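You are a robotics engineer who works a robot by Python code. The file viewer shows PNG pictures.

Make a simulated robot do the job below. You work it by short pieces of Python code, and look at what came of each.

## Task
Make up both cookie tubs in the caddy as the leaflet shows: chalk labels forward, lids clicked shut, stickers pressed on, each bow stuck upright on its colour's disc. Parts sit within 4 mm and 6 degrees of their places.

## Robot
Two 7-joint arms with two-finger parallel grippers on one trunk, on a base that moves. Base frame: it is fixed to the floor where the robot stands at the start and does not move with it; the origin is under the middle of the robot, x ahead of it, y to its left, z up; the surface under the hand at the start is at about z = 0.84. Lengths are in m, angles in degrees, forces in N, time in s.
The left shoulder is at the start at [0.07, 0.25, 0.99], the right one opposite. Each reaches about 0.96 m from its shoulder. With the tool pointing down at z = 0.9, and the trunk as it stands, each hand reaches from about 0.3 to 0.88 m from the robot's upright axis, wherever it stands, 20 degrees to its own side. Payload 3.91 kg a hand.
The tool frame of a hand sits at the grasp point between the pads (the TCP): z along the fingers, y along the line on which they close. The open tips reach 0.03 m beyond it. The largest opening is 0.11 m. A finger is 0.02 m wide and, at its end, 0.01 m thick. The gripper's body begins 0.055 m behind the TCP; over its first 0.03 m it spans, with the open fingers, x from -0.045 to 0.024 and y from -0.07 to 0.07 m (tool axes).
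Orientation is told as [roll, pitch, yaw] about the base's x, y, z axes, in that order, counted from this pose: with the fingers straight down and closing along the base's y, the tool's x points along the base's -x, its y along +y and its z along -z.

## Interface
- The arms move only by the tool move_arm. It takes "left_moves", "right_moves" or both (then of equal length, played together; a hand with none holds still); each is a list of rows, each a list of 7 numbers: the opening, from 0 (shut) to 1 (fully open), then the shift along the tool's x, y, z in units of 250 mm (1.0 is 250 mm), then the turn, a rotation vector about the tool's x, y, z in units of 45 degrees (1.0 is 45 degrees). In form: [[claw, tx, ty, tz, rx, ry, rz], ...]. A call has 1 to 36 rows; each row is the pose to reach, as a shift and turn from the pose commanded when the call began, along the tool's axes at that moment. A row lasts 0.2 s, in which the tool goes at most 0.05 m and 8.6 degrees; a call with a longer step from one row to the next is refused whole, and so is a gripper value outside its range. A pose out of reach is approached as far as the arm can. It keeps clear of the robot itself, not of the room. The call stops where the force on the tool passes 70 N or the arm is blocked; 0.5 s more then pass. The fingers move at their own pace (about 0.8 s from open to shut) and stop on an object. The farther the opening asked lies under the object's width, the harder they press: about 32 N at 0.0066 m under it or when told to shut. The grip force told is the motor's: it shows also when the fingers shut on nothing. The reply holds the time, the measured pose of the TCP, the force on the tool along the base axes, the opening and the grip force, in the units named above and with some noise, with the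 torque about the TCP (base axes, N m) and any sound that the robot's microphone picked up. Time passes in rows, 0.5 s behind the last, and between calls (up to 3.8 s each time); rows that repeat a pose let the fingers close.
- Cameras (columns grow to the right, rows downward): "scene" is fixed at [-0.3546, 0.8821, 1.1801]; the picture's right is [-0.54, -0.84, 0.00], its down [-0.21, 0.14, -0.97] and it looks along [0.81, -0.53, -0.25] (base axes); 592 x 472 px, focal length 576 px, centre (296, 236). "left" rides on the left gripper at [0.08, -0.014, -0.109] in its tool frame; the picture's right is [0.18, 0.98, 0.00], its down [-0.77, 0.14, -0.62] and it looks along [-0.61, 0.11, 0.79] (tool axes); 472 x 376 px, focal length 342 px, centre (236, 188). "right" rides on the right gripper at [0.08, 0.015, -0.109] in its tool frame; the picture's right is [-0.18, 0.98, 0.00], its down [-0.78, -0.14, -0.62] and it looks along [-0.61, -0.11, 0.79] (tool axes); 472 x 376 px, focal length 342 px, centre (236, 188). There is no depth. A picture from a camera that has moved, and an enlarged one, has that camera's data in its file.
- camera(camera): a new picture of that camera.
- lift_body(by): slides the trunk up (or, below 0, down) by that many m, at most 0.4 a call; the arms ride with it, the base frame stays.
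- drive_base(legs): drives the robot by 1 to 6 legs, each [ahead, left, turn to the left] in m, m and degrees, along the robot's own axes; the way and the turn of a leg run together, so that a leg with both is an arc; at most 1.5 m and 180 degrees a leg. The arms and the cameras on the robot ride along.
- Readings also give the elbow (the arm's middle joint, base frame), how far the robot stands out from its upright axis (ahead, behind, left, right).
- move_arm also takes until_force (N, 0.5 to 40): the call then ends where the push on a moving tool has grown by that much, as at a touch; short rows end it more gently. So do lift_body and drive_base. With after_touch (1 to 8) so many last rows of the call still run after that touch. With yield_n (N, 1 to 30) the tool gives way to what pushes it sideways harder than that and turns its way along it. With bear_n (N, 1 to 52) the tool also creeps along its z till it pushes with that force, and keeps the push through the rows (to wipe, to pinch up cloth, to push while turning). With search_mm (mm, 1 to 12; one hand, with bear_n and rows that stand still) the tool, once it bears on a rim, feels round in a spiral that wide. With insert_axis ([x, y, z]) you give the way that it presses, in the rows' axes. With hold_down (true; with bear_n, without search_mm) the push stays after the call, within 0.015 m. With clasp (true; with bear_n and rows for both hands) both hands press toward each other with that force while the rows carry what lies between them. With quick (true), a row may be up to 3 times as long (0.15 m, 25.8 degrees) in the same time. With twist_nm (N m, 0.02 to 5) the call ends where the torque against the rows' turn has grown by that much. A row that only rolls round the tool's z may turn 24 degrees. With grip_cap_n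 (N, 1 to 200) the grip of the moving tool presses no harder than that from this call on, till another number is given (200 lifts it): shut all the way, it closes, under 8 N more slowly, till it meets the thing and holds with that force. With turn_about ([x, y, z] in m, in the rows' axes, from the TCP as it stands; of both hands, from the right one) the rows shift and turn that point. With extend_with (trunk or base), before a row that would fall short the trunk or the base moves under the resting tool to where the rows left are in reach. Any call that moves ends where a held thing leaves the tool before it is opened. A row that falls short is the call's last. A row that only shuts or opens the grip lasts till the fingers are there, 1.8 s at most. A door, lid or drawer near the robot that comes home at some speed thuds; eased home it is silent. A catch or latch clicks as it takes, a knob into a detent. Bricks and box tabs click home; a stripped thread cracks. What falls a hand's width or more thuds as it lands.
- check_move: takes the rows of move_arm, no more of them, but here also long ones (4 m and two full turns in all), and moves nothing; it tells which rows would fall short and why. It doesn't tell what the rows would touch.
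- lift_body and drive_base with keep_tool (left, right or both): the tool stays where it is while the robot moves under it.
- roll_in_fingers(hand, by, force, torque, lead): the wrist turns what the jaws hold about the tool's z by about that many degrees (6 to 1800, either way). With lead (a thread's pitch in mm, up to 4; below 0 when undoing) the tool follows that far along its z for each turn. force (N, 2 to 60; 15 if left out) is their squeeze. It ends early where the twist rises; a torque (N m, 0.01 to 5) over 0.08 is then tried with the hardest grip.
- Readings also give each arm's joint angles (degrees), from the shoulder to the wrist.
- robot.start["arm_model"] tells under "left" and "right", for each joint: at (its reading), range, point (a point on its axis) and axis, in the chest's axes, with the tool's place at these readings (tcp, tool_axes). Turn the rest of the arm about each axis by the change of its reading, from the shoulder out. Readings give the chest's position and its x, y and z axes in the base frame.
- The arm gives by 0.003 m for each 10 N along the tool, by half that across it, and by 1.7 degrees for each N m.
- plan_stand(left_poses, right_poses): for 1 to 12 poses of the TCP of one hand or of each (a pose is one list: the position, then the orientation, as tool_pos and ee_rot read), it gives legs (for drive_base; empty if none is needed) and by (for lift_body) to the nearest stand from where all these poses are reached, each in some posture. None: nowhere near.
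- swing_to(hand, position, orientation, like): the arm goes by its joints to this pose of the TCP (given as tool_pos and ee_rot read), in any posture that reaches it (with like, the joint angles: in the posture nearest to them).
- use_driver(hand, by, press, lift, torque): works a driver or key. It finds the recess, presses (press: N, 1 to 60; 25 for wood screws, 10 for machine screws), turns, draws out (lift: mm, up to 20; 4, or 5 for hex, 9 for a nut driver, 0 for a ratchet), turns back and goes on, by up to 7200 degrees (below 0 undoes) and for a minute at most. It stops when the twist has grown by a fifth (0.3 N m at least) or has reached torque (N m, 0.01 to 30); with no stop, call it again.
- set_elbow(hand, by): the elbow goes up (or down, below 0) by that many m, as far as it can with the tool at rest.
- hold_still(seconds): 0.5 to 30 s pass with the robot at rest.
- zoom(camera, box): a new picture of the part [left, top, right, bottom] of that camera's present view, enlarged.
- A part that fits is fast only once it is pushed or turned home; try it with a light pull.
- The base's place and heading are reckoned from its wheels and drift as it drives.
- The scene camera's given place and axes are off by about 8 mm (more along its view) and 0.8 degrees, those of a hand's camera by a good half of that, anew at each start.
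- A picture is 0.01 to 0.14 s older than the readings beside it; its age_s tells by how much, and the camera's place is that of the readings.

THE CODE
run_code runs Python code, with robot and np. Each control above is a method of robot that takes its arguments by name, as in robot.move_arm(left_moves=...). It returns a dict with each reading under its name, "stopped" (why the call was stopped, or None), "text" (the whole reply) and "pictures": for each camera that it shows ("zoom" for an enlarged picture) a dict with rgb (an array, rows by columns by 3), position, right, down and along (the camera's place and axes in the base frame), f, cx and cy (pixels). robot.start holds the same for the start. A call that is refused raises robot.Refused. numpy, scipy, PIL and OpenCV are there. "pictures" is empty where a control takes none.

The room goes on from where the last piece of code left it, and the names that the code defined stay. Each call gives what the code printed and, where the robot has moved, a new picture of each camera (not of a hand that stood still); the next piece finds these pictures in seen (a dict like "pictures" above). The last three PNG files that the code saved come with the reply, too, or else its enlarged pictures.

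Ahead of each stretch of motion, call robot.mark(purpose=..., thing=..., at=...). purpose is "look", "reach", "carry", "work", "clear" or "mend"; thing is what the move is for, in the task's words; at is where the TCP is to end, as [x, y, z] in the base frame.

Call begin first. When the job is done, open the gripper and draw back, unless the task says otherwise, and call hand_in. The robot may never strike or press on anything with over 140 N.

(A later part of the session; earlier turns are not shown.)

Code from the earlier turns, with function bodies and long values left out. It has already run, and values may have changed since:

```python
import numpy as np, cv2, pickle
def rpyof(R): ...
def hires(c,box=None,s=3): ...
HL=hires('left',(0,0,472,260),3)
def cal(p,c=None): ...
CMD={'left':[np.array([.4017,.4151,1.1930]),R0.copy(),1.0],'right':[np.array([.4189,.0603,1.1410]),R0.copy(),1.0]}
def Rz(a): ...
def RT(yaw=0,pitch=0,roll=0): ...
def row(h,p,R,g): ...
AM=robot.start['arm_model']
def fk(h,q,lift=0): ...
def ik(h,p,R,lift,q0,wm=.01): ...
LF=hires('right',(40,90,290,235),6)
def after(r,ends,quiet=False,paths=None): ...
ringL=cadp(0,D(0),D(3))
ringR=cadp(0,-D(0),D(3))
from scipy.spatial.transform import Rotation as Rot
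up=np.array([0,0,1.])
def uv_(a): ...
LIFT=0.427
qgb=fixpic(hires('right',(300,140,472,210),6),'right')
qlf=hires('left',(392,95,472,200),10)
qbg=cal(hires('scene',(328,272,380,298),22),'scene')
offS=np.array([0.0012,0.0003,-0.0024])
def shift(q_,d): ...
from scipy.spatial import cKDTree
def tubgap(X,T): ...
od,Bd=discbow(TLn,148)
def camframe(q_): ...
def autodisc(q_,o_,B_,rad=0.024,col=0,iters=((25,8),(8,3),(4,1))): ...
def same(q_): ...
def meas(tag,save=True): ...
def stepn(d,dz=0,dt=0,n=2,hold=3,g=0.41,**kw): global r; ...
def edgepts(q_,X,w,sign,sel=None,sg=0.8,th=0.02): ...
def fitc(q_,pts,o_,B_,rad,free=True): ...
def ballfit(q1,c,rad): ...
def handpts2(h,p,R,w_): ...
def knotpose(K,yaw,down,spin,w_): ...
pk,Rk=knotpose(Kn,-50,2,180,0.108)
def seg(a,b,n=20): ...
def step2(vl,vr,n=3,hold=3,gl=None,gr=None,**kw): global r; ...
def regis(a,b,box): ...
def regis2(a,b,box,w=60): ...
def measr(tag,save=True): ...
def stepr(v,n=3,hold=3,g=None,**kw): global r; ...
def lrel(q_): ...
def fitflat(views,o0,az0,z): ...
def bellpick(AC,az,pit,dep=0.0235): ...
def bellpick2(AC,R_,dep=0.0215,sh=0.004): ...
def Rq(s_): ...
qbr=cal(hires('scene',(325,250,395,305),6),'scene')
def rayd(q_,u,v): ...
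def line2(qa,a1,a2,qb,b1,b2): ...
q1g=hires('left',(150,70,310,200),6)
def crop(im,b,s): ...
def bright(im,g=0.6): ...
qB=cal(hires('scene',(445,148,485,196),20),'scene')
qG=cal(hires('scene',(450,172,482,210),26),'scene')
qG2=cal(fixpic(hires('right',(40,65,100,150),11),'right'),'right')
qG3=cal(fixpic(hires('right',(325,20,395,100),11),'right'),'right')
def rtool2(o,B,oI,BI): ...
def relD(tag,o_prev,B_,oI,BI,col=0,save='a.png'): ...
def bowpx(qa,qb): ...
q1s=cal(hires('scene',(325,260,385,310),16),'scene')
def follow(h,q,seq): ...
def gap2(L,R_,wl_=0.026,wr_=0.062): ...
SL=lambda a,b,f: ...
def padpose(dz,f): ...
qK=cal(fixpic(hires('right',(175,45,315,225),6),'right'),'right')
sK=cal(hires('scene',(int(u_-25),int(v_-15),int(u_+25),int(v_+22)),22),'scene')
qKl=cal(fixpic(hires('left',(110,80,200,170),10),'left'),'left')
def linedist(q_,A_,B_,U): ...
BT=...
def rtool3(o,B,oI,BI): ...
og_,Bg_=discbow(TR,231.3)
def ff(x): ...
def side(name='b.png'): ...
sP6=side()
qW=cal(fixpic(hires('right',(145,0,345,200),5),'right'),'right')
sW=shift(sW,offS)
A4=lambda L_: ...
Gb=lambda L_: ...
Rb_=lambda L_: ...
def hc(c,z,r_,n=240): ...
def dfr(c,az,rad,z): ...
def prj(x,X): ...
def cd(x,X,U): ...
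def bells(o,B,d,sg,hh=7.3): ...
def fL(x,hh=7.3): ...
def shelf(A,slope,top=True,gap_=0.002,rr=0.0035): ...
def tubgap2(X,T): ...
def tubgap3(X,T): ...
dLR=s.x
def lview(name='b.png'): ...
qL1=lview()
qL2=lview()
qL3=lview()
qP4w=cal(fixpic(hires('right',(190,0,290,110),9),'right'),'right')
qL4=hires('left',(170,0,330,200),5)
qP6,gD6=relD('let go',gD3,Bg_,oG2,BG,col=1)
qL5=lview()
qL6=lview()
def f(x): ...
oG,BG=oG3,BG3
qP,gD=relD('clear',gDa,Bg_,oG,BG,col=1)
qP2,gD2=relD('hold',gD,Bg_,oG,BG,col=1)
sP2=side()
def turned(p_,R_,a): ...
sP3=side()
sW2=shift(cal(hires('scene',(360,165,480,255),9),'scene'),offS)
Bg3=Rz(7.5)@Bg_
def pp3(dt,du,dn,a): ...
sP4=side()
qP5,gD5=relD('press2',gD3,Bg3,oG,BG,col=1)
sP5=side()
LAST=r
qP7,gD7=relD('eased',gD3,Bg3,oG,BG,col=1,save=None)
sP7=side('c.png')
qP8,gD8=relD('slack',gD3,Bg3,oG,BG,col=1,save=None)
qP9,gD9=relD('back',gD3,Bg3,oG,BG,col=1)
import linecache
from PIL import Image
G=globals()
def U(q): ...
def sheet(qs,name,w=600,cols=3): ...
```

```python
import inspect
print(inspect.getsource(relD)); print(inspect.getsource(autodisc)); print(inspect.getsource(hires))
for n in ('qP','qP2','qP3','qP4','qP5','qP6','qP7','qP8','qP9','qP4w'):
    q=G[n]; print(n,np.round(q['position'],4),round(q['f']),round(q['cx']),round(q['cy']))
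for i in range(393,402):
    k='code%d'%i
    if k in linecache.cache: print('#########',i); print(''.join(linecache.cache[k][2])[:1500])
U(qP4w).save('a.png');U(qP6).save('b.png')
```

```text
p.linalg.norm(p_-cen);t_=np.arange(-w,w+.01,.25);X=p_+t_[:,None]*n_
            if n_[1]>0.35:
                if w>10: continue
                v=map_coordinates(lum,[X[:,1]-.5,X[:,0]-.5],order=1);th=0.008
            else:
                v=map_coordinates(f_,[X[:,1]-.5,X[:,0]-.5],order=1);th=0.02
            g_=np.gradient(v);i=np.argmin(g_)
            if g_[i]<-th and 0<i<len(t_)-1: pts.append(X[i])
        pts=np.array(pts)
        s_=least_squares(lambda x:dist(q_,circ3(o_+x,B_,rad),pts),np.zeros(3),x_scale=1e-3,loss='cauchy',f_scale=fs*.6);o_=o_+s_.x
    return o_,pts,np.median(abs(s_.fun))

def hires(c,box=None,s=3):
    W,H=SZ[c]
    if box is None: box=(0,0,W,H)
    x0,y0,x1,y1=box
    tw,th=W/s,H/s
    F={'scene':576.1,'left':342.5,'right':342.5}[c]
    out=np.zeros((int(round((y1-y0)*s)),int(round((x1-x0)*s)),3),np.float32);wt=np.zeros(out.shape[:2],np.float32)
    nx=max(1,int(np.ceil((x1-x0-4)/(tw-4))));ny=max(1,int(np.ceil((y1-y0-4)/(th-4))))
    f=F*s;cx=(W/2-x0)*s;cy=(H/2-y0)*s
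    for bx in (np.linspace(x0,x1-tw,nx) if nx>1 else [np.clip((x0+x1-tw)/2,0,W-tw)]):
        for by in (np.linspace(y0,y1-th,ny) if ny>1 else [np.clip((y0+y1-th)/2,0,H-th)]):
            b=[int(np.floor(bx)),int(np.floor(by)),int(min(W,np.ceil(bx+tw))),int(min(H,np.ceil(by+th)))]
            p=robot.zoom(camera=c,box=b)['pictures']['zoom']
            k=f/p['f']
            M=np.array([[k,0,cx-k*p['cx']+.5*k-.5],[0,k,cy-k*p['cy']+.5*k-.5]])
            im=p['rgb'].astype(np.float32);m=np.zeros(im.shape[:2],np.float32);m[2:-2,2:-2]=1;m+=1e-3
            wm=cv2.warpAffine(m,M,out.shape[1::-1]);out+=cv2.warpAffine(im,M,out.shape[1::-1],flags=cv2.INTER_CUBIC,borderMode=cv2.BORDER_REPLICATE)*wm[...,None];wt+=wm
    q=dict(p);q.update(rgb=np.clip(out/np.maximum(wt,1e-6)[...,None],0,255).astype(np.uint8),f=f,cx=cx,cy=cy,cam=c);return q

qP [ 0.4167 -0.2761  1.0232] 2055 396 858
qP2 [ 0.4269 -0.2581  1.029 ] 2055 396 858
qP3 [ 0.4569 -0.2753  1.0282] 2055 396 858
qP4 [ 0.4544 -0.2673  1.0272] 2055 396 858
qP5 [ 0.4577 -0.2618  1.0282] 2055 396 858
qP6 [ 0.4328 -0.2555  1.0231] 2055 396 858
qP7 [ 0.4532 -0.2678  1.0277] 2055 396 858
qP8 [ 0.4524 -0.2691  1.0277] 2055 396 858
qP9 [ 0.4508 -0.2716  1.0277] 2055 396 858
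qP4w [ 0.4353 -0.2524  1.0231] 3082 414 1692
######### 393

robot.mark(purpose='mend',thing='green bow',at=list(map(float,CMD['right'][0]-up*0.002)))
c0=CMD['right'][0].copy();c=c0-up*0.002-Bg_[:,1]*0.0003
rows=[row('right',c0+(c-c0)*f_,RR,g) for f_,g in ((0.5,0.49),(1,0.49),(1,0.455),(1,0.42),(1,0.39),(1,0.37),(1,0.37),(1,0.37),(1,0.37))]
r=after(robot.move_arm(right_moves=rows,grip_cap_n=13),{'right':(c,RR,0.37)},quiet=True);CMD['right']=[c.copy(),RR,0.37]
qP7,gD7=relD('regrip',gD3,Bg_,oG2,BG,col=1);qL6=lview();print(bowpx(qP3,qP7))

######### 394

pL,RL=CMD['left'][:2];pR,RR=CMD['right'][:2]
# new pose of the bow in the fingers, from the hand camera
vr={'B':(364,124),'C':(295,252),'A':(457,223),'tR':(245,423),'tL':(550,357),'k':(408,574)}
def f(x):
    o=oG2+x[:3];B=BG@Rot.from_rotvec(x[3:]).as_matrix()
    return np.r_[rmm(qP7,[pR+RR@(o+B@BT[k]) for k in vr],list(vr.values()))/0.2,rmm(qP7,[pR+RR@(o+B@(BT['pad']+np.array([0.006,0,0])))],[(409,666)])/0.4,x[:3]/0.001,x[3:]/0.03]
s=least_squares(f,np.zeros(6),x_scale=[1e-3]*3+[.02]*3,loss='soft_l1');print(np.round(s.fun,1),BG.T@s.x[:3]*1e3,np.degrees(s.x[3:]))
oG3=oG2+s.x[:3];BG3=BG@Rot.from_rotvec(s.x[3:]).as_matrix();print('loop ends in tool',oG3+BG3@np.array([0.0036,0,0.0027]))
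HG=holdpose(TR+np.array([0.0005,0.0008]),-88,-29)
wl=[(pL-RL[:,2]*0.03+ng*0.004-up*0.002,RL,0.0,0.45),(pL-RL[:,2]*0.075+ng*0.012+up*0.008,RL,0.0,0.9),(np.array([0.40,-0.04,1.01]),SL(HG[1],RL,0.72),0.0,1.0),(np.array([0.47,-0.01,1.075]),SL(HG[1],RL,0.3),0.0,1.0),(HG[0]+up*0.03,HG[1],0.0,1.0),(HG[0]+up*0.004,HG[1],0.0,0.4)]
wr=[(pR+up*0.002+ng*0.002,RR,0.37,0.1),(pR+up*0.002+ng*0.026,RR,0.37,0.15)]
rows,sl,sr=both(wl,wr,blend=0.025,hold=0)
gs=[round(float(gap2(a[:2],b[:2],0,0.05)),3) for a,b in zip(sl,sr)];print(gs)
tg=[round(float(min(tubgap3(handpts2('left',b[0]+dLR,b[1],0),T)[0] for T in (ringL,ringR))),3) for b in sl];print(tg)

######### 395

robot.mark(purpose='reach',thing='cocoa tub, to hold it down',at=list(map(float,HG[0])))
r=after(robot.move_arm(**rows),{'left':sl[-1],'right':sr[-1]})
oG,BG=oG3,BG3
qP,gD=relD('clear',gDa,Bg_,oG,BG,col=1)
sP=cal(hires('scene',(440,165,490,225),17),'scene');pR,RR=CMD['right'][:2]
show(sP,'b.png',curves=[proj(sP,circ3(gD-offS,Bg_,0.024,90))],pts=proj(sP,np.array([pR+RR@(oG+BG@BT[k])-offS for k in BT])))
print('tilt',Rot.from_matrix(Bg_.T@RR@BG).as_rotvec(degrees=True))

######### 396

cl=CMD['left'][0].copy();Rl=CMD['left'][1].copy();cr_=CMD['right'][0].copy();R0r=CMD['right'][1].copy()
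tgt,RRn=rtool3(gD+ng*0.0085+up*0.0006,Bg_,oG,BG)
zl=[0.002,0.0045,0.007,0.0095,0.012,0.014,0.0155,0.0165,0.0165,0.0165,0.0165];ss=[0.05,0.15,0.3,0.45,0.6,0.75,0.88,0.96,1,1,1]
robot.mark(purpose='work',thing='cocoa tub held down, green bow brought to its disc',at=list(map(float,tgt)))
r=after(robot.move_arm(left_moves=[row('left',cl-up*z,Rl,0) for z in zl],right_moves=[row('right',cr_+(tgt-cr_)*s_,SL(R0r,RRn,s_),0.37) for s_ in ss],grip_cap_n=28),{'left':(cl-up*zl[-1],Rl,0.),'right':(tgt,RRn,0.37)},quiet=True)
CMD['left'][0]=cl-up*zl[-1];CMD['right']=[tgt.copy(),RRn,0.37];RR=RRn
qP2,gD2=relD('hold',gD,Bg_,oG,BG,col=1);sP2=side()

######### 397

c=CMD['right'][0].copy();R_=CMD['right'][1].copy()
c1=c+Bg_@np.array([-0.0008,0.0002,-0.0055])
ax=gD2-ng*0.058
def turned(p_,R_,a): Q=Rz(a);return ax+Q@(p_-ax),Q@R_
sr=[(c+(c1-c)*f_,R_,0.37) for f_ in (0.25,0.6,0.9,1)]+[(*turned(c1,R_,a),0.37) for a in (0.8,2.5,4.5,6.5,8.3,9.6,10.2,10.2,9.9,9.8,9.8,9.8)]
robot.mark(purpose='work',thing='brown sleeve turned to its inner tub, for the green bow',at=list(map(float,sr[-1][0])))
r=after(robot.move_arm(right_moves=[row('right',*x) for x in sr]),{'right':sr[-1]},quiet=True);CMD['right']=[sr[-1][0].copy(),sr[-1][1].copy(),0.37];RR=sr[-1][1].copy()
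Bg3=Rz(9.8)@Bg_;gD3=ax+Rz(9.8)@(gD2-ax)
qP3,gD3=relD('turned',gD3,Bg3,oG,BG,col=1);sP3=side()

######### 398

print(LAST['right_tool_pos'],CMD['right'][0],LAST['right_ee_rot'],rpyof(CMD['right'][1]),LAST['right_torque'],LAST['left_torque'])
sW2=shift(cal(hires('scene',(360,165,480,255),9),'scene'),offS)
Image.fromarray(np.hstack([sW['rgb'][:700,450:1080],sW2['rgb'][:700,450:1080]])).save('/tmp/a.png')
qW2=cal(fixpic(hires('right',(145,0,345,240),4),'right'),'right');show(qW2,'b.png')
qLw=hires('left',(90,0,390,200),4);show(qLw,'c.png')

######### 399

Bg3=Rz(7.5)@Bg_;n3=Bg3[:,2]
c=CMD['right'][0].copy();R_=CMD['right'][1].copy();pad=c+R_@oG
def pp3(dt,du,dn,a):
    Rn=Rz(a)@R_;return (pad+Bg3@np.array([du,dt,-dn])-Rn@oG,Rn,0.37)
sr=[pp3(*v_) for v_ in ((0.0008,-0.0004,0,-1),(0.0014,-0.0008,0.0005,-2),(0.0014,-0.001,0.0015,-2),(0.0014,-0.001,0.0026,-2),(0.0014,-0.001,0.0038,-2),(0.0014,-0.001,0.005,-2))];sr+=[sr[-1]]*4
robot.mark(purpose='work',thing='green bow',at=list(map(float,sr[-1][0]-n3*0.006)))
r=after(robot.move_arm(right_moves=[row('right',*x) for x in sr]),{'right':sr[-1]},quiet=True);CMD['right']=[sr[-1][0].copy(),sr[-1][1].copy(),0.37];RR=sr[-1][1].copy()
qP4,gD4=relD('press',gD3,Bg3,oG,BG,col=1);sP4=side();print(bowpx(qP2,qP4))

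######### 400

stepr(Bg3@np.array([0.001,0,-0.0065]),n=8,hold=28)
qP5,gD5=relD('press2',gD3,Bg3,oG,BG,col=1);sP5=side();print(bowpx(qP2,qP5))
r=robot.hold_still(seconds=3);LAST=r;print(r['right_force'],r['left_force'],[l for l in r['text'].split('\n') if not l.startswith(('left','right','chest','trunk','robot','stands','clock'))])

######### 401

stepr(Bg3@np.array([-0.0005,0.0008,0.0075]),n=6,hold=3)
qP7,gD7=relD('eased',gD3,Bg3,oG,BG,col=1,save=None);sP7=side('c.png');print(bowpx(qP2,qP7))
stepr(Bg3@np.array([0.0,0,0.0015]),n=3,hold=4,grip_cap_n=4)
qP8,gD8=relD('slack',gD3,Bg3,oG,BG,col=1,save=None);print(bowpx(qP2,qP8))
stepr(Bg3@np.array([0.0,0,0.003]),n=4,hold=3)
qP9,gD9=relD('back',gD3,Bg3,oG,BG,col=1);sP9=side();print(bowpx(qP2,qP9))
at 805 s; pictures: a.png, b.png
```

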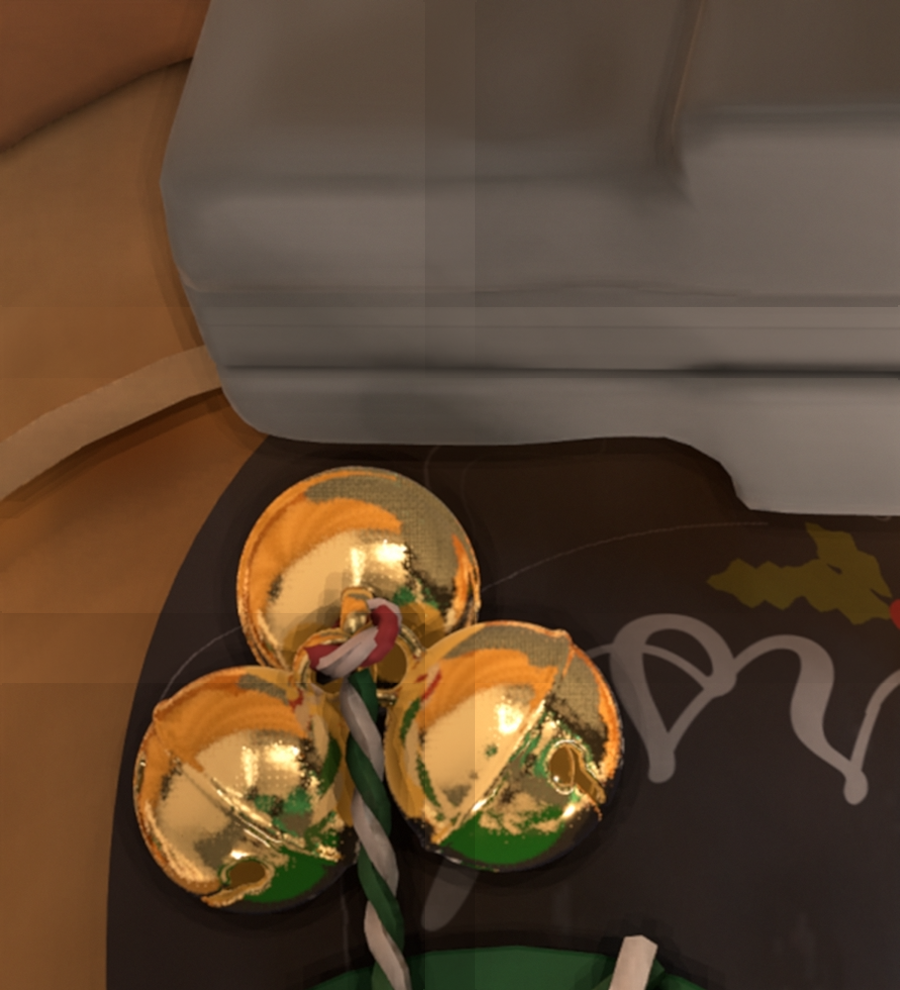

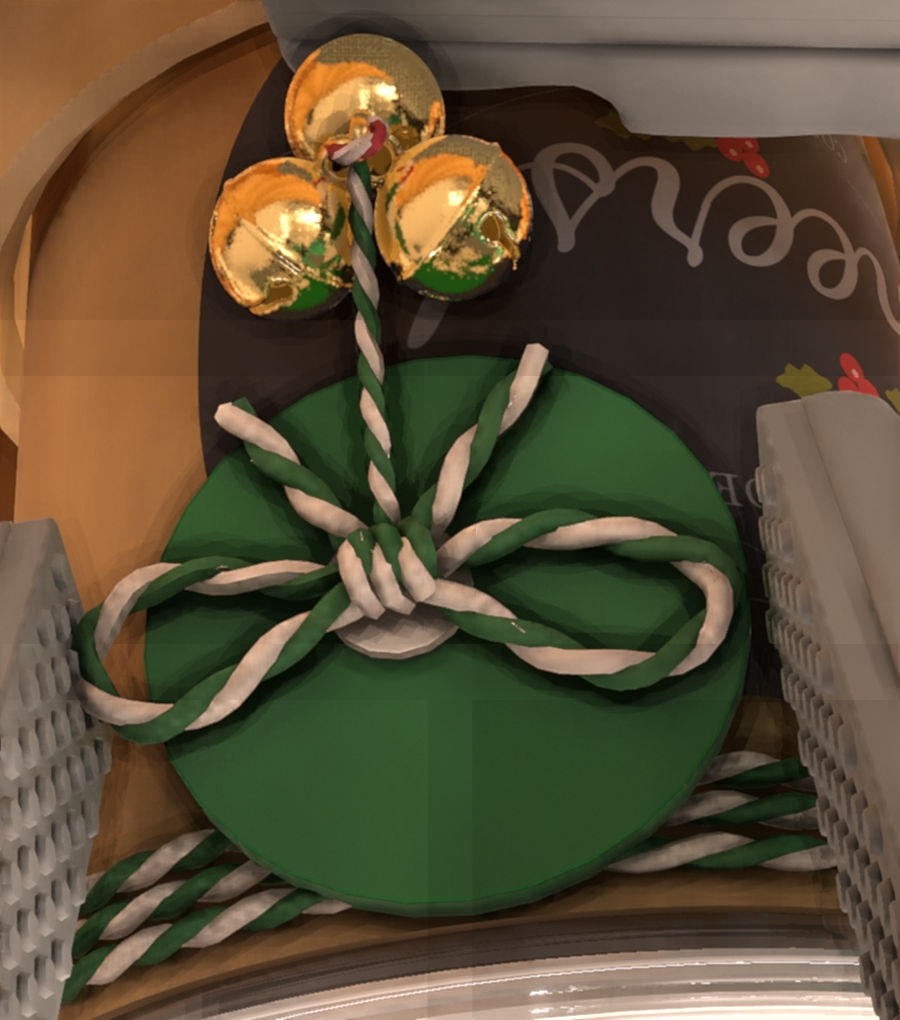

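```python
print(BT)
print({k:(np.round(v[0],4),rpyof(v[1]),v[2]) for k,v in CMD.items()})
print(dLR,offS,gD9,np.round(Bg3,3),np.round(Bg_,3),oG,np.round(BG,3))
```

```text
{'pad': array([0., 0., 0.]), 'A': array([-0.0298,  0.0068,  0.0073]), 'C': array([-0.0298, -0.0068,  0.0073]), 'B': array([-0.0419,  0.    ,  0.0073]), 'eL': array([0.0036, 0.026 , 0.0027]), 'eR': array([ 0.0036, -0.026 ,  0.0027]), 'tL': array([-0.0183,  0.0125,  0.0018]), 'tR': array([-0.0183, -0.0125,  0.0018]), 'k': array([-0.0002,  0.    ,  0.0043])}
{'left': (array([ 0.567 , -0.0938,  1.0077]), array([  0., -29., -88.]), 0.0), 'right': (array([ 0.5306, -0.1726,  0.9688]), array([ -1.0056, -29.1116,  57.4016]), 0.37)}
[-0.0015  0.0026 -0.0017] [ 0.0012  0.0003 -0.0024] [ 0.5399 -0.1587  0.9452] [[ 0.    -0.855 -0.518]
 [ 0.     0.518 -0.855]
 [ 1.     0.     0.   ]] [[ 0.    -0.78  -0.625]
 [ 0.     0.625 -0.78 ]
 [ 1.     0.     0.   ]] [-0.0004 -0.0002  0.0262] [[-0.487  0.026  0.873]
 [-0.015  0.999 -0.038]
 [-0.874 -0.032 -0.486]]
at 805 s; pictures: none, as the robot has not moved
```

```python
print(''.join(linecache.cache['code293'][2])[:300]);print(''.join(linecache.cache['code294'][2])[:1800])
print('Rk in disc frame (u,t,n rows)\n',np.round(Bd.T@Rk,2))
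print(LAST['left_joint angles'],LAST['right_joint angles'],AM['left']['range'])
print(LAST['text'])
```

```text
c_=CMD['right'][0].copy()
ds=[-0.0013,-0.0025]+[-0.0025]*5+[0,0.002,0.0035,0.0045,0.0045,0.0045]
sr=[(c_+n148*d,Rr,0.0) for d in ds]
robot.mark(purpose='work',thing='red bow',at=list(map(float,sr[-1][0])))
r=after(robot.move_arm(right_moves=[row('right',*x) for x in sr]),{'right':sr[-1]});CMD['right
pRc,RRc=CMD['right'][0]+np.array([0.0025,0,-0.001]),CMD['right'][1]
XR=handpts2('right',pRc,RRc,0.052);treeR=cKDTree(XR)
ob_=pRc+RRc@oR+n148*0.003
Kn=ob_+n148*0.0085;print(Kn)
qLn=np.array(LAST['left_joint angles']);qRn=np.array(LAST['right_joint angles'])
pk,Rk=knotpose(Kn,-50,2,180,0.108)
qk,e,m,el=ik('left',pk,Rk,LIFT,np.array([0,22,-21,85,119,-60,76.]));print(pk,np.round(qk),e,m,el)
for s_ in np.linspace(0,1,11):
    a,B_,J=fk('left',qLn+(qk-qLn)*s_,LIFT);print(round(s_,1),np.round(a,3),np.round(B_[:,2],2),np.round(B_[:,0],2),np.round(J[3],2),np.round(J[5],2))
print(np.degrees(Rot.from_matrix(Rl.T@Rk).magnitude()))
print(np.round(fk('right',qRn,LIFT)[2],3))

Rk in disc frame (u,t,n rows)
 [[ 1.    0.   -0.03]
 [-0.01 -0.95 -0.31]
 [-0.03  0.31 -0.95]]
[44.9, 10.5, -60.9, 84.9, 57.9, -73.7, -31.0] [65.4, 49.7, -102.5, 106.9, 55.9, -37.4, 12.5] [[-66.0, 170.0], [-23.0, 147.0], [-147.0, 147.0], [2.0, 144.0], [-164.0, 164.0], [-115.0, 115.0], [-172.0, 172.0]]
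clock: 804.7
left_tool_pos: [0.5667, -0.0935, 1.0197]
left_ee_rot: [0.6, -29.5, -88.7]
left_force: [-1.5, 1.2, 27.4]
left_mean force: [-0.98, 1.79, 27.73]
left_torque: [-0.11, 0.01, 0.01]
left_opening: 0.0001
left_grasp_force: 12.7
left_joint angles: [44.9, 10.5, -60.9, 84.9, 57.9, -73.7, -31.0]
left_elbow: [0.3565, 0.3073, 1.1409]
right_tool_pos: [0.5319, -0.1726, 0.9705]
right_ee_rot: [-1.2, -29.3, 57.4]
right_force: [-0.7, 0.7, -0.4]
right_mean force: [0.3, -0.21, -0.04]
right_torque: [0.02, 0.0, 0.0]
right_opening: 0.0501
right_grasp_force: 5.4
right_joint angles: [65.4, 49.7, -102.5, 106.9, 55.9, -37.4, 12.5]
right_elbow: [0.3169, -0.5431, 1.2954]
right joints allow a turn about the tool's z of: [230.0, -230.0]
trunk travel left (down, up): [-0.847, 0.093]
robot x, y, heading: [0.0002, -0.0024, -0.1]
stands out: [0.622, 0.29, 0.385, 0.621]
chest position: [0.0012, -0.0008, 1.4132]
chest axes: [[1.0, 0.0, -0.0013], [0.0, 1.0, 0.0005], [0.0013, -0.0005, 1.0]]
at 805 s; pictures: none, as the robot has not moved
```

```python
axG=np.array([0.5682,-0.1080,0.9452])
print('axis from disc',gD9-Bg3[:,2]*0.058)
AZG=233.5
Bn=np.c_[up,uv_(AZG-90),uv_(AZG)];nG=Bn[:,2]
axG=gD9-Bg3[:,2]*0.058
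gN=axG+nG*0.058
pRn,RRn=rtool3(gN,Bn,oG,BG)
XR=np.vstack([handpts2('right',pRn,RRn,0.052),handpts2('right',pRn,RRn,0.066)]);treeR=cKDTree(XR)
Kn=gN+nG*0.0075
qLn=np.array(LAST['left_joint angles']);qRn=np.array(LAST['right_joint angles'])
def kp(K,yaw,down,spin,w_,sg):
    R_=RT(yaw,-(90-down))@Rz(spin)
    return K-R_@np.array([0,sg*(w_/2+0.004) if w_>0 else 0,0.030]),R_
res=[]
for dl in (0,10,18,25,32):
  for down in (-6,0,6):
    for spin in (0,60,90,120,150,180,210,240,270,300):
      for w_,sg in ((0,0),(0.05,1),(0.05,-1),(0.108,1),(0.108,-1)):
        p_,R_=kp(Kn,AZG-180-dl,down,spin,w_,sg)
        X=handpts2('left',p_,R_,w_)
        low=X[:,2].min()
        if low<0.862: continue
        gR=treeR.query(X)[0].min()
        if gR<0.006: continue
        gt=min(tubgap3(X,T)[0] for T in (ringL,ringR))
        if gt<0.004: continue
        res.append((dl,down,spin,w_,sg,gR,gt,low))
print(len(res))
seeds=[qLn,np.array([30,0,-40,80,0,60,0.]),np.array([40,-10,-70,70,100,-80,60.]),np.array([40,-10,-70,70,-80,80,-100.])]
for x in res:
    p_,R_=kp(Kn,AZG-180-x[0],*x[1:5])
    best=min((ik('left',p_,R_,LIFT,s_) for s_ in seeds),key=lambda v:(round(v[1],3),-v[2]))
    print(x[:5],np.round(x[5:],3),np.round(best[0]),round(best[1],3),round(best[2]),np.round(best[3],2))
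```

```text
axis from disc [ 0.57   -0.109   0.9452]
27
(0, -6, 180, 0.108, 1) [0.01  0.011 0.866] [  27.  -23.  -89.   43.  -50. -115.  -68.] 0.318 0 [0.24 0.07 1.1 ]
(0, -6, 180, 0.108, -1) [0.02  0.011 0.866] [ 35. -23. -90.  43. -43. -92. -69.] 0.715 0 [0.28 0.07 1.12]
(0, 0, 180, 0.108, -1) [0.017 0.011 0.897] [ 37. -23. -90.  45. -36. -93. -67.] 0.673 0 [0.29 0.07 1.13]
(10, -6, 180, 0.108, 1) [0.02  0.01  0.866] [  27.  -23.  -90.   41.  -53. -114.  -67.] 0.137 0 [0.23 0.07 1.1 ]
(10, 0, 180, 0.108, 1) [0.017 0.01  0.897] [  28.  -23.  -90.   43.  -47. -115.  -66.] 0.091 0 [0.24 0.07 1.1 ]
(10, 6, 180, 0.108, 1) [0.007 0.009 0.909] [  28.  -23.  -87.   46.  -44. -115.  -67.] 0.045 0 [0.24 0.07 1.1 ]
(18, -6, 180, 0.05, 1) [0.009 0.01  0.866] [  28.  -23.  -90.   40.  -56. -107.  -67.] 0.115 0 [0.24 0.07 1.1 ]
(18, -6, 180, 0.108, 1) [0.02  0.01  0.866] [  24.  -23.  -83.   39.  -65. -110.  -67.] 0.001 0 [0.22 0.07 1.09]
(18, 0, 180, 0.05, 1) [0.008 0.01  0.897] [  29.  -23.  -90.   42.  -50. -108.  -67.] 0.069 0 [0.25 0.07 1.1 ]
(18, 0, 180, 0.108, 1) [0.019 0.01  0.897] [  16.  -23.  -67.   46.  -80. -102.  -73.] 0.0 0 [0.18 0.08 1.07]
(18, 6, 180, 0.108, 1) [0.006 0.009 0.909] [  16.  -21.  -68.   52.  -73. -102.  -76.] 0.0 2 [0.18 0.09 1.07]
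(25, -6, 180, 0, 0) [0.01  0.007 0.866] [  28.  -23.  -90.   40.  -58. -100.  -67.] 0.119 0 [0.24 0.07 1.1 ]
(25, -6, 180, 0.05, 1) [0.007 0.01  0.866] [  25.  -23.  -86.   38.  -64. -104.  -66.] 0.001 0 [0.23 0.07 1.09]
(25, -6, 180, 0.108, 1) [0.017 0.01  0.866] [ 17. -18. -72.  48. -82. -99. -72.] 0.0 5 [0.18 0.1  1.06]
(25, 0, 180, 0, 0) [0.006 0.007 0.897] [  29.  -23.  -90.   42.  -52. -101.  -68.] 0.074 0 [0.25 0.07 1.1 ]
(25, 0, 180, 0.05, 1) [0.007 0.009 0.897] [  23.  -21.  -80.   46.  -66. -101.  -71.] 0.0 2 [0.22 0.09 1.08]
(25, 0, 180, 0.108, 1) [0.017 0.009 0.897] [  19.  -16.  -76.   54.  -73. -100.  -75.] 0.0 7 [0.2  0.12 1.06]
(25, 0, 210, 0.108, 1) [0.007 0.009 0.9  ] [  14.  -18.  -67.   59.  -83.  -95. -110.] 0.0 5 [0.17 0.11 1.06]
(25, 6, 180, 0.108, 1) [0.013 0.008 0.909] [ 14. -17. -67.  59. -77. -94. -79.] 0.0 6 [0.17 0.12 1.05]
(32, -6, 180, 0, 0) [0.008 0.006 0.866] [ 27. -23. -89.  38. -62. -98. -65.] 0.008 0 [0.24 0.07 1.1 ]
(32, -6, 180, 0.108, 1) [0.014 0.009 0.866] [ 13. -14. -69.  55. -88. -90. -73.] 0.0 9 [0.17 0.13 1.05]
(32, -6, 210, 0.108, 1) [0.015 0.007 0.884] [  13.  -14.  -68.   60.  -89.  -90. -108.] 0.0 9 [0.17 0.13 1.05]
(32, 0, 180, 0, 0) [0.008 0.006 0.897] [ 21. -22. -74.  45. -75. -92. -72.] 0.0 1 [0.2  0.08 1.08]
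(32, 0, 180, 0.108, 1) [0.015 0.009 0.897] [ 13. -13. -69.  61. -82. -89. -78.] 0.0 10 [0.17 0.14 1.04]
(32, 0, 210, 0.108, 1) [0.007 0.008 0.9  ] [  15.  -12.  -71.   65.  -79.  -91. -112.] 0.0 11 [0.18 0.14 1.05]
(32, 6, 150, 0.05, 1) [0.009 0.006 0.866] [ 24. -16. -84.  55. -59. -96. -43.] 0.0 7 [0.23 0.12 1.07]
(32, 6, 180, 0.108, 1) [0.013 0.008 0.909] [ 13. -12. -68.  66. -77. -88. -82.] 0.0 11 [0.16 0.15 1.04]
at 805 s; pictures: none, as the robot has not moved
```

```python
def kp2(K,dl,down,spin,w_,du=0.005):
    # contact on the inner edge of the right-most finger (tool +y)
    R_=RT(AZG-180-dl,-(90-down))@Rz(spin)
    return K+up*du-R_@np.array([0,w_/2+0.0015,0.030]),R_
pC=pRn-up*0.014+nG*0.011
TRs={'grip':cKDTree(XR),'catch':cKDTree(handpts2('right',pC,RRn,0.041))}
for dl in (20,25,30):
  for down in (-8,-4,0):
    for spin in (165,180,195):
        p_,R_=kp2(Kn,dl,down,spin,0.108)
        X=handpts2('left',p_,R_,0.108)
        out=[]
        for k,T_ in TRs.items():
            d,_=T_.query(X);i=d.argmin();out.append(f'{k} {d[i]*1e3:.0f} at {np.round(R_.T@(X[i]-p_)*1e3)}')
        iks=[]
        for L_ in (LIFT,LIFT-0.1,LIFT-0.2):
            q_,e,m,el=ik('left',p_,R_,L_,np.array([13,-13,-69,61,-82,-89,-78.]));iks.append((round(e,2),round(m)))
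        print(dl,down,spin,out,'low',round(X[:,2].min(),3),'tub',round(min(tubgap3(X,T)[0] for T in (ringL,ringR)),3),iks)
```

```text
20 -8 165 ['grip 15 at [-10.  64.  30.]', 'catch 8 at [10. 54.  0.]'] low 0.847 tub 0.008 [(np.float64(0.02), 0), (np.float64(0.0), 3), (np.float64(0.0), 4)]
20 -8 180 ['grip 17 at [-10.  64.  30.]', 'catch 10 at [10. 54. -0.]'] low 0.861 tub 0.005 [(np.float64(0.0), 0), (np.float64(0.0), 4), (np.float64(0.0), 4)]
20 -8 195 ['grip 16 at [10. 64. 30.]', 'catch 10 at [-10.  54.  -0.]'] low 0.875 tub 0.005 [(np.float64(0.0), 0), (np.float64(0.0), 4), (np.float64(0.0), 3)]
20 -4 165 ['grip 15 at [-10.  64.  30.]', 'catch 8 at [10. 54. -0.]'] low 0.864 tub 0.007 [(np.float64(0.0), 0), (np.float64(0.0), 3), (np.float64(0.0), 3)]
20 -4 180 ['grip 18 at [10. 64. 30.]', 'catch 10 at [10. 54. -0.]'] low 0.882 tub 0.004 [(np.float64(0.0), 1), (np.float64(0.0), 4), (np.float64(0.0), 3)]
20 -4 195 ['grip 16 at [10. 64. 30.]', 'catch 6 at [ 26.  -4. -55.]'] low 0.892 tub 0.005 [(np.float64(0.0), 1), (np.float64(0.0), 4), (np.float64(0.0), 3)]
20 0 165 ['grip 15 at [  26.   70. -125.]', 'catch 7 at [  26.   70. -125.]'] low 0.874 tub 0.006 [(np.float64(0.0), 0), (np.float64(0.0), 3), (np.float64(0.0), 3)]
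20 0 180 ['grip 17 at [10. 64. 30.]', 'catch 8 at [  26.   70. -125.]'] low 0.902 tub 0.003 [(np.float64(0.0), 1), (np.float64(0.0), 4), (np.float64(0.0), 3)]
20 0 195 ['grip 15 at [10. 64. 30.]', 'catch 4 at [ 26.  -4. -55.]'] low 0.903 tub 0.004 [(np.float64(0.0), 2), (np.float64(0.0), 4), (np.float64(0.0), 2)]
25 -8 165 ['grip 15 at [-10.  64.  30.]', 'catch 6 at [10. 54.  0.]'] low 0.847 tub 0.008 [(np.float64(0.0), 2), (np.float64(0.0), 7), (np.float64(0.0), 7)]
25 -8 180 ['grip 18 at [-10.  64.  30.]', 'catch 8 at [10. 54.  0.]'] low 0.861 tub 0.004 [(np.float64(0.0), 3), (np.float64(0.0), 7), (np.float64(0.0), 7)]
25 -8 195 ['grip 16 at [10. 64. 30.]', 'catch 8 at [-10.  54.   0.]'] low 0.875 tub 0.006 [(np.float64(0.0), 4), (np.float64(0.0), 7), (np.float64(0.0), 6)]
25 -4 165 ['grip 16 at [-10.  64.  30.]', 'catch 6 at [10. 54. -9.]'] low 0.864 tub 0.007 [(np.float64(0.0), 3), (np.float64(0.0), 7), (np.float64(0.0), 6)]
25 -4 180 ['grip 18 at [-10.  64.  30.]', 'catch 8 at [10. 54. -9.]'] low 0.882 tub 0.004 [(np.float64(0.0), 4), (np.float64(0.0), 7), (np.float64(0.0), 6)]
25 -4 195 ['grip 16 at [10. 64. 30.]', 'catch 6 at [ 26.   4. -55.]'] low 0.892 tub 0.005 [(np.float64(0.0), 5), (np.float64(0.0), 7), (np.float64(0.0), 6)]
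25 0 165 ['grip 16 at [-10.  64.  30.]', 'catch 6 at [10. 54. -9.]'] low 0.874 tub 0.006 [(np.float64(0.0), 4), (np.float64(0.0), 7), (np.float64(0.0), 6)]
25 0 180 ['grip 18 at [10. 64. 30.]', 'catch 7 at [10. 54. -9.]'] low 0.902 tub 0.003 [(np.float64(0.0), 5), (np.float64(0.0), 7), (np.float64(0.0), 6)]
25 0 195 ['grip 12 at [103.  -3. -92.]', 'catch 3 at [ 26.  12. -55.]'] low 0.903 tub 0.004 [(np.float64(0.0), 5), (np.float64(0.0), 7), (np.float64(0.0), 5)]
30 -8 165 ['grip 15 at [10. 54. 10.]', 'catch 5 at [10. 54. -9.]'] low 0.847 tub 0.008 [(np.float64(0.0), 6), (np.float64(0.0), 10), (np.float64(0.0), 10)]
30 -8 180 ['grip 17 at [10. 54. 10.]', 'catch 6 at [10. 54. -9.]'] low 0.861 tub 0.004 [(np.float64(0.0), 7), (np.float64(0.0), 10), (np.float64(0.0), 10)]
30 -8 195 ['grip 17 at [10. 64. 30.]', 'catch 6 at [-10.  54.  -0.]'] low 0.875 tub 0.006 [(np.float64(0.0), 7), (np.float64(0.0), 10), (np.float64(0.0), 9)]
30 -4 165 ['grip 15 at [10. 54. 10.]', 'catch 4 at [10. 54. -9.]'] low 0.864 tub 0.008 [(np.float64(0.0), 7), (np.float64(0.0), 10), (np.float64(0.0), 9)]
30 -4 180 ['grip 17 at [10. 54. 10.]', 'catch 5 at [10. 54. -9.]'] low 0.882 tub 0.004 [(np.float64(0.0), 8), (np.float64(0.0), 10), (np.float64(0.0), 9)]
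30 -4 195 ['grip 17 at [10. 64. 30.]', 'catch 5 at [-10.  54.  -0.]'] low 0.892 tub 0.005 [(np.float64(0.0), 8), (np.float64(0.0), 10), (np.float64(0.0), 9)]
30 0 165 ['grip 14 at [10. 54. -0.]', 'catch 4 at [10. 54. -9.]'] low 0.874 tub 0.007 [(np.float64(0.0), 8), (np.float64(0.0), 10), (np.float64(0.0), 9)]
30 0 180 ['grip 16 at [10. 54.  0.]', 'catch 5 at [10. 54. -9.]'] low 0.902 tub 0.003 [(np.float64(0.0), 8), (np.float64(0.0), 10), (np.float64(0.0), 9)]
30 0 195 ['grip 9 at [103.   5. -92.]', 'catch 4 at [ 26.  12. -64.]'] low 0.903 tub 0.004 [(np.float64(0.0), 9), (np.float64(0.0), 10), (np.float64(0.0), 8)]
at 805 s; pictures: none, as the robot has not moved
```

```python
print('gD',gD,'gD2',gD2,'gD9',gD9)
c=CMD['right'][0].copy();R_=CMD['right'][1].copy()
print('bow frame az',np.degrees(np.arctan2((R_@BG)[1,2],(R_@BG)[0,2]))%360)
ax=gD9-Bg3[:,2]*0.058
def turned(p_,R_,a): Q=Rz(a);return ax+Q@(p_-ax),Q@R_
sr=[(*turned(c,R_,a),0.37) for a in (-0.3,-1.2,-2.8,-4.4,-5.8,-6.8,-7.2,-7.2,-6.4,-5.4,-5.0,-5.0,-5.0)]
robot.mark(purpose='mend',thing='brown sleeve turned back, chalk label forward',at=list(map(float,sr[-1][0])))
r=after(robot.move_arm(right_moves=[row('right',*x) for x in sr],grip_cap_n=13),{'right':sr[-1]},quiet=True);CMD['right']=[sr[-1][0].copy(),sr[-1][1].copy(),0.37]
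qP3,gD3=relD('turned back',gN,Bn,oG,BG,col=1)
sW3=shift(cal(hires('scene',(360,165,480,255),9),'scene'),offS)
Image.fromarray(np.hstack([sW['rgb'][:700,450:1080],sW2['rgb'][:700,450:1080],sW3['rgb'][:700,450:1080]])).save('b.png')
for q_ in (sW2,sW3): print([np.round(regis2(sW['rgb'],q_['rgb'],b,40),1) for b in ((640,330,720,480),(720,400,800,500),(520,170,640,230))])
print(gD3)
```

```text
gD [ 0.5337 -0.1547  0.9468] gD2 [ 0.5337 -0.1543  0.9469] gD9 [ 0.5399 -0.1587  0.9452]
bow frame az 239.1
clock: 807.4 | right joints allow a turn about the tool's z of: [220.0, -240.0] | stopped: None
turned back FR [-0.31 -0.11  0.11] FL [-0.4  0.8 27.7] bow-disc [ 1.16 -0.58  5.06] md 0.55 open 0.0495 11.7 []
[array([24. , -3.3]), array([22.9, -5.8]), array([-0.1,  0.2])]
[array([7.8, 0.1]), array([ 7.5, -0.5]), array([-0.6,  0.3])]
[ 0.5363 -0.1546  0.9449]
at 807 s; pictures: scene, right, a.png, b.png
```

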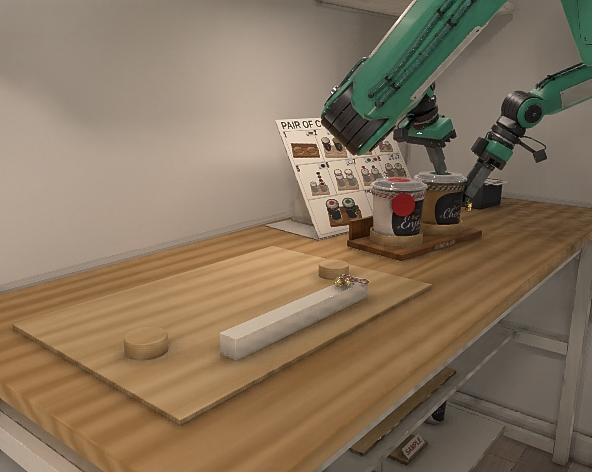

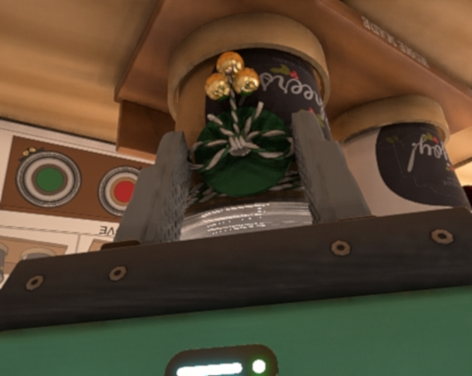

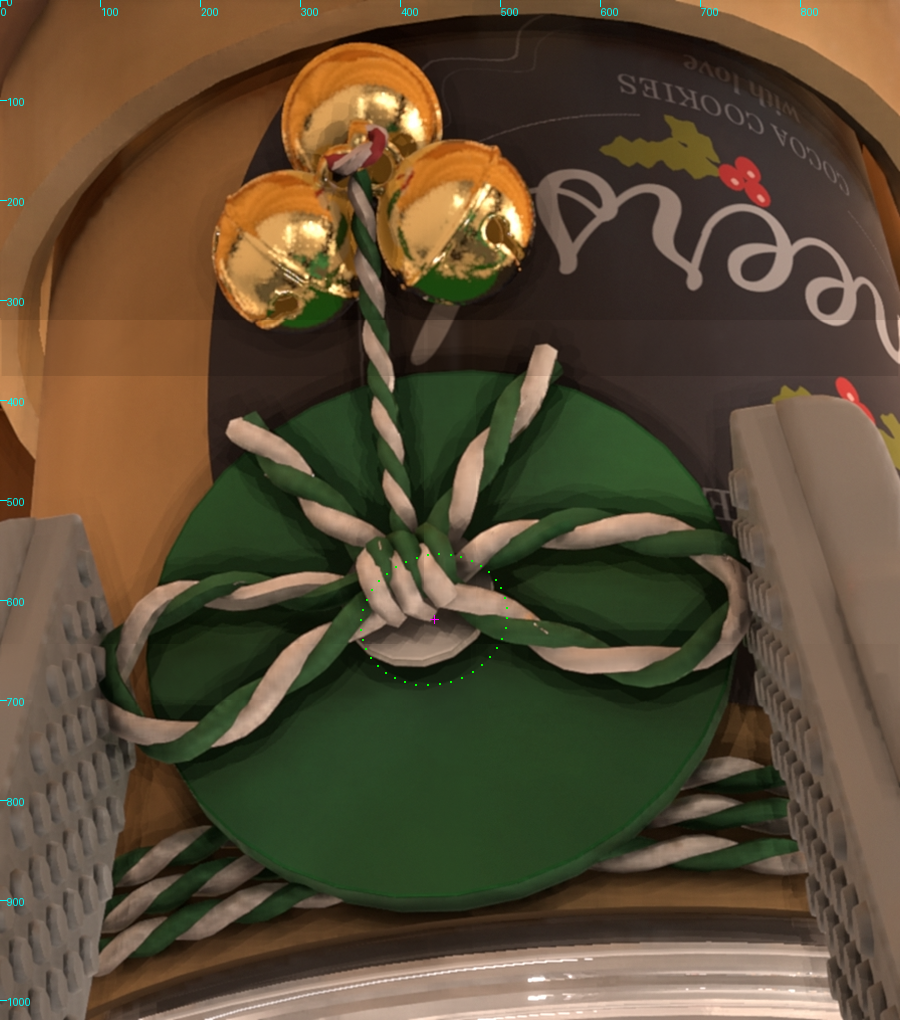

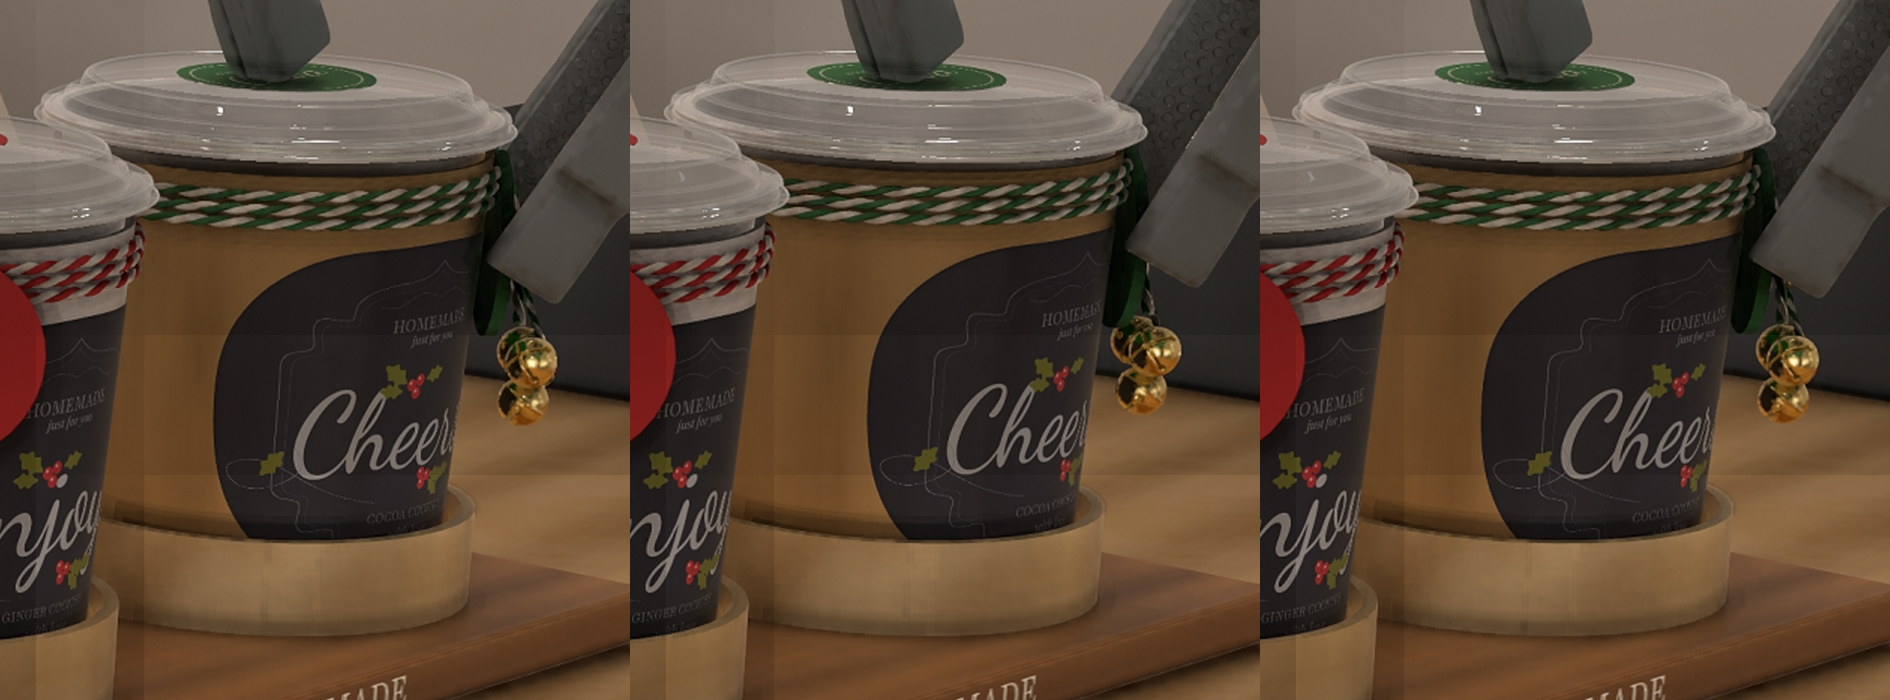

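```python
gDn=np.array([0.5355,-0.1557,0.9468])
pRw,RRw=rtool3(gDn+nG*0.016,Bn,oG,BG)      # waiting pose, clear of the disc
pRt,RRt=rtool3(gDn+nG*0.002,Bn,oG,BG)
DL,DN=25,-3
def kp3(K,du=0.004):
    R_=RT(AZG-180-DL,-(90-DN))@Rz(180)
    return K+up*du-R_@np.array([0,0.0539+0.0015,0.030]),R_
Kn=gDn+nG*0.0075
pk,Rk=kp3(Kn)
qk,e,m,el=ik('left',pk,Rk,LIFT,np.array([19,-16,-76,54,-73,-100,-75.]));print(pk,np.round(qk),e,m,el)
qLn=np.array(LAST['left_joint angles'])
for s_ in np.linspace(0,1,11):
    a,B_,J=fk('left',qLn+(qk-qLn)*s_,LIFT);print(round(s_,1),np.round(a,3),np.round(B_[:,2],2),np.round(B_[:,0],2),np.round(J[3],2),np.round(J[5],2))
print(np.degrees(Rot.from_matrix(CMD['left'][1].T@Rk).magnitude()))
```

```text
[ 0.4783 -0.1273  0.9492] [ 14. -19. -67.  52. -85. -96. -75.] 0.0001560880203241254 4.422709549653774 [0.1705 0.1039 1.0572]
0.0 [ 0.566 -0.096  1.026] [ 0.02 -0.49 -0.87] [-0.02  0.87 -0.49] [0.36 0.3  1.14] [ 0.56 -0.    1.19]
0.1 [ 0.575 -0.088  0.979] [ 0.13 -0.34 -0.93] [ 0.08  0.94 -0.33] [0.34 0.28 1.13] [ 0.55 -0.02  1.16]
0.2 [ 0.58  -0.079  0.941] [ 0.24 -0.18 -0.95] [ 0.16  0.98 -0.14] [0.33 0.26 1.11] [ 0.53 -0.04  1.12]
0.3 [ 0.581 -0.069  0.912] [ 0.35 -0.01 -0.94] [0.22 0.97 0.07] [0.31 0.24 1.1 ] [ 0.52 -0.07  1.09]
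0.4 [ 0.579 -0.062  0.893] [ 0.45  0.14 -0.88] [0.27 0.92 0.28] [0.29 0.22 1.09] [ 0.49 -0.09  1.06]
0.5 [ 0.573 -0.058  0.883] [ 0.55  0.28 -0.79] [0.28 0.83 0.49] [0.28 0.2  1.08] [ 0.47 -0.11  1.03]
0.6 [ 0.564 -0.059  0.883] [ 0.65  0.39 -0.66] [0.27 0.69 0.67] [0.26 0.18 1.07] [ 0.44 -0.13  1.01]
0.7 [ 0.55  -0.066  0.891] [ 0.73  0.46 -0.5 ] [0.23 0.52 0.82] [0.23 0.16 1.06] [ 0.41 -0.15  0.99]
0.8 [ 0.531 -0.08   0.905] [ 0.8   0.5  -0.33] [0.16 0.34 0.93] [0.21 0.14 1.06] [ 0.38 -0.18  0.97]
0.9 [ 0.508 -0.101  0.925] [ 0.85  0.51 -0.14] [0.07 0.15 0.99] [0.19 0.12 1.06] [ 0.35 -0.2   0.95]
1.0 [ 0.478 -0.127  0.949] [0.88 0.48 0.05] [-0.05 -0.02  1.  ] [0.17 0.1  1.06] [ 0.31 -0.22  0.94]
131.3063659151475
at 807 s; pictures: none, as the robot has not moved
```

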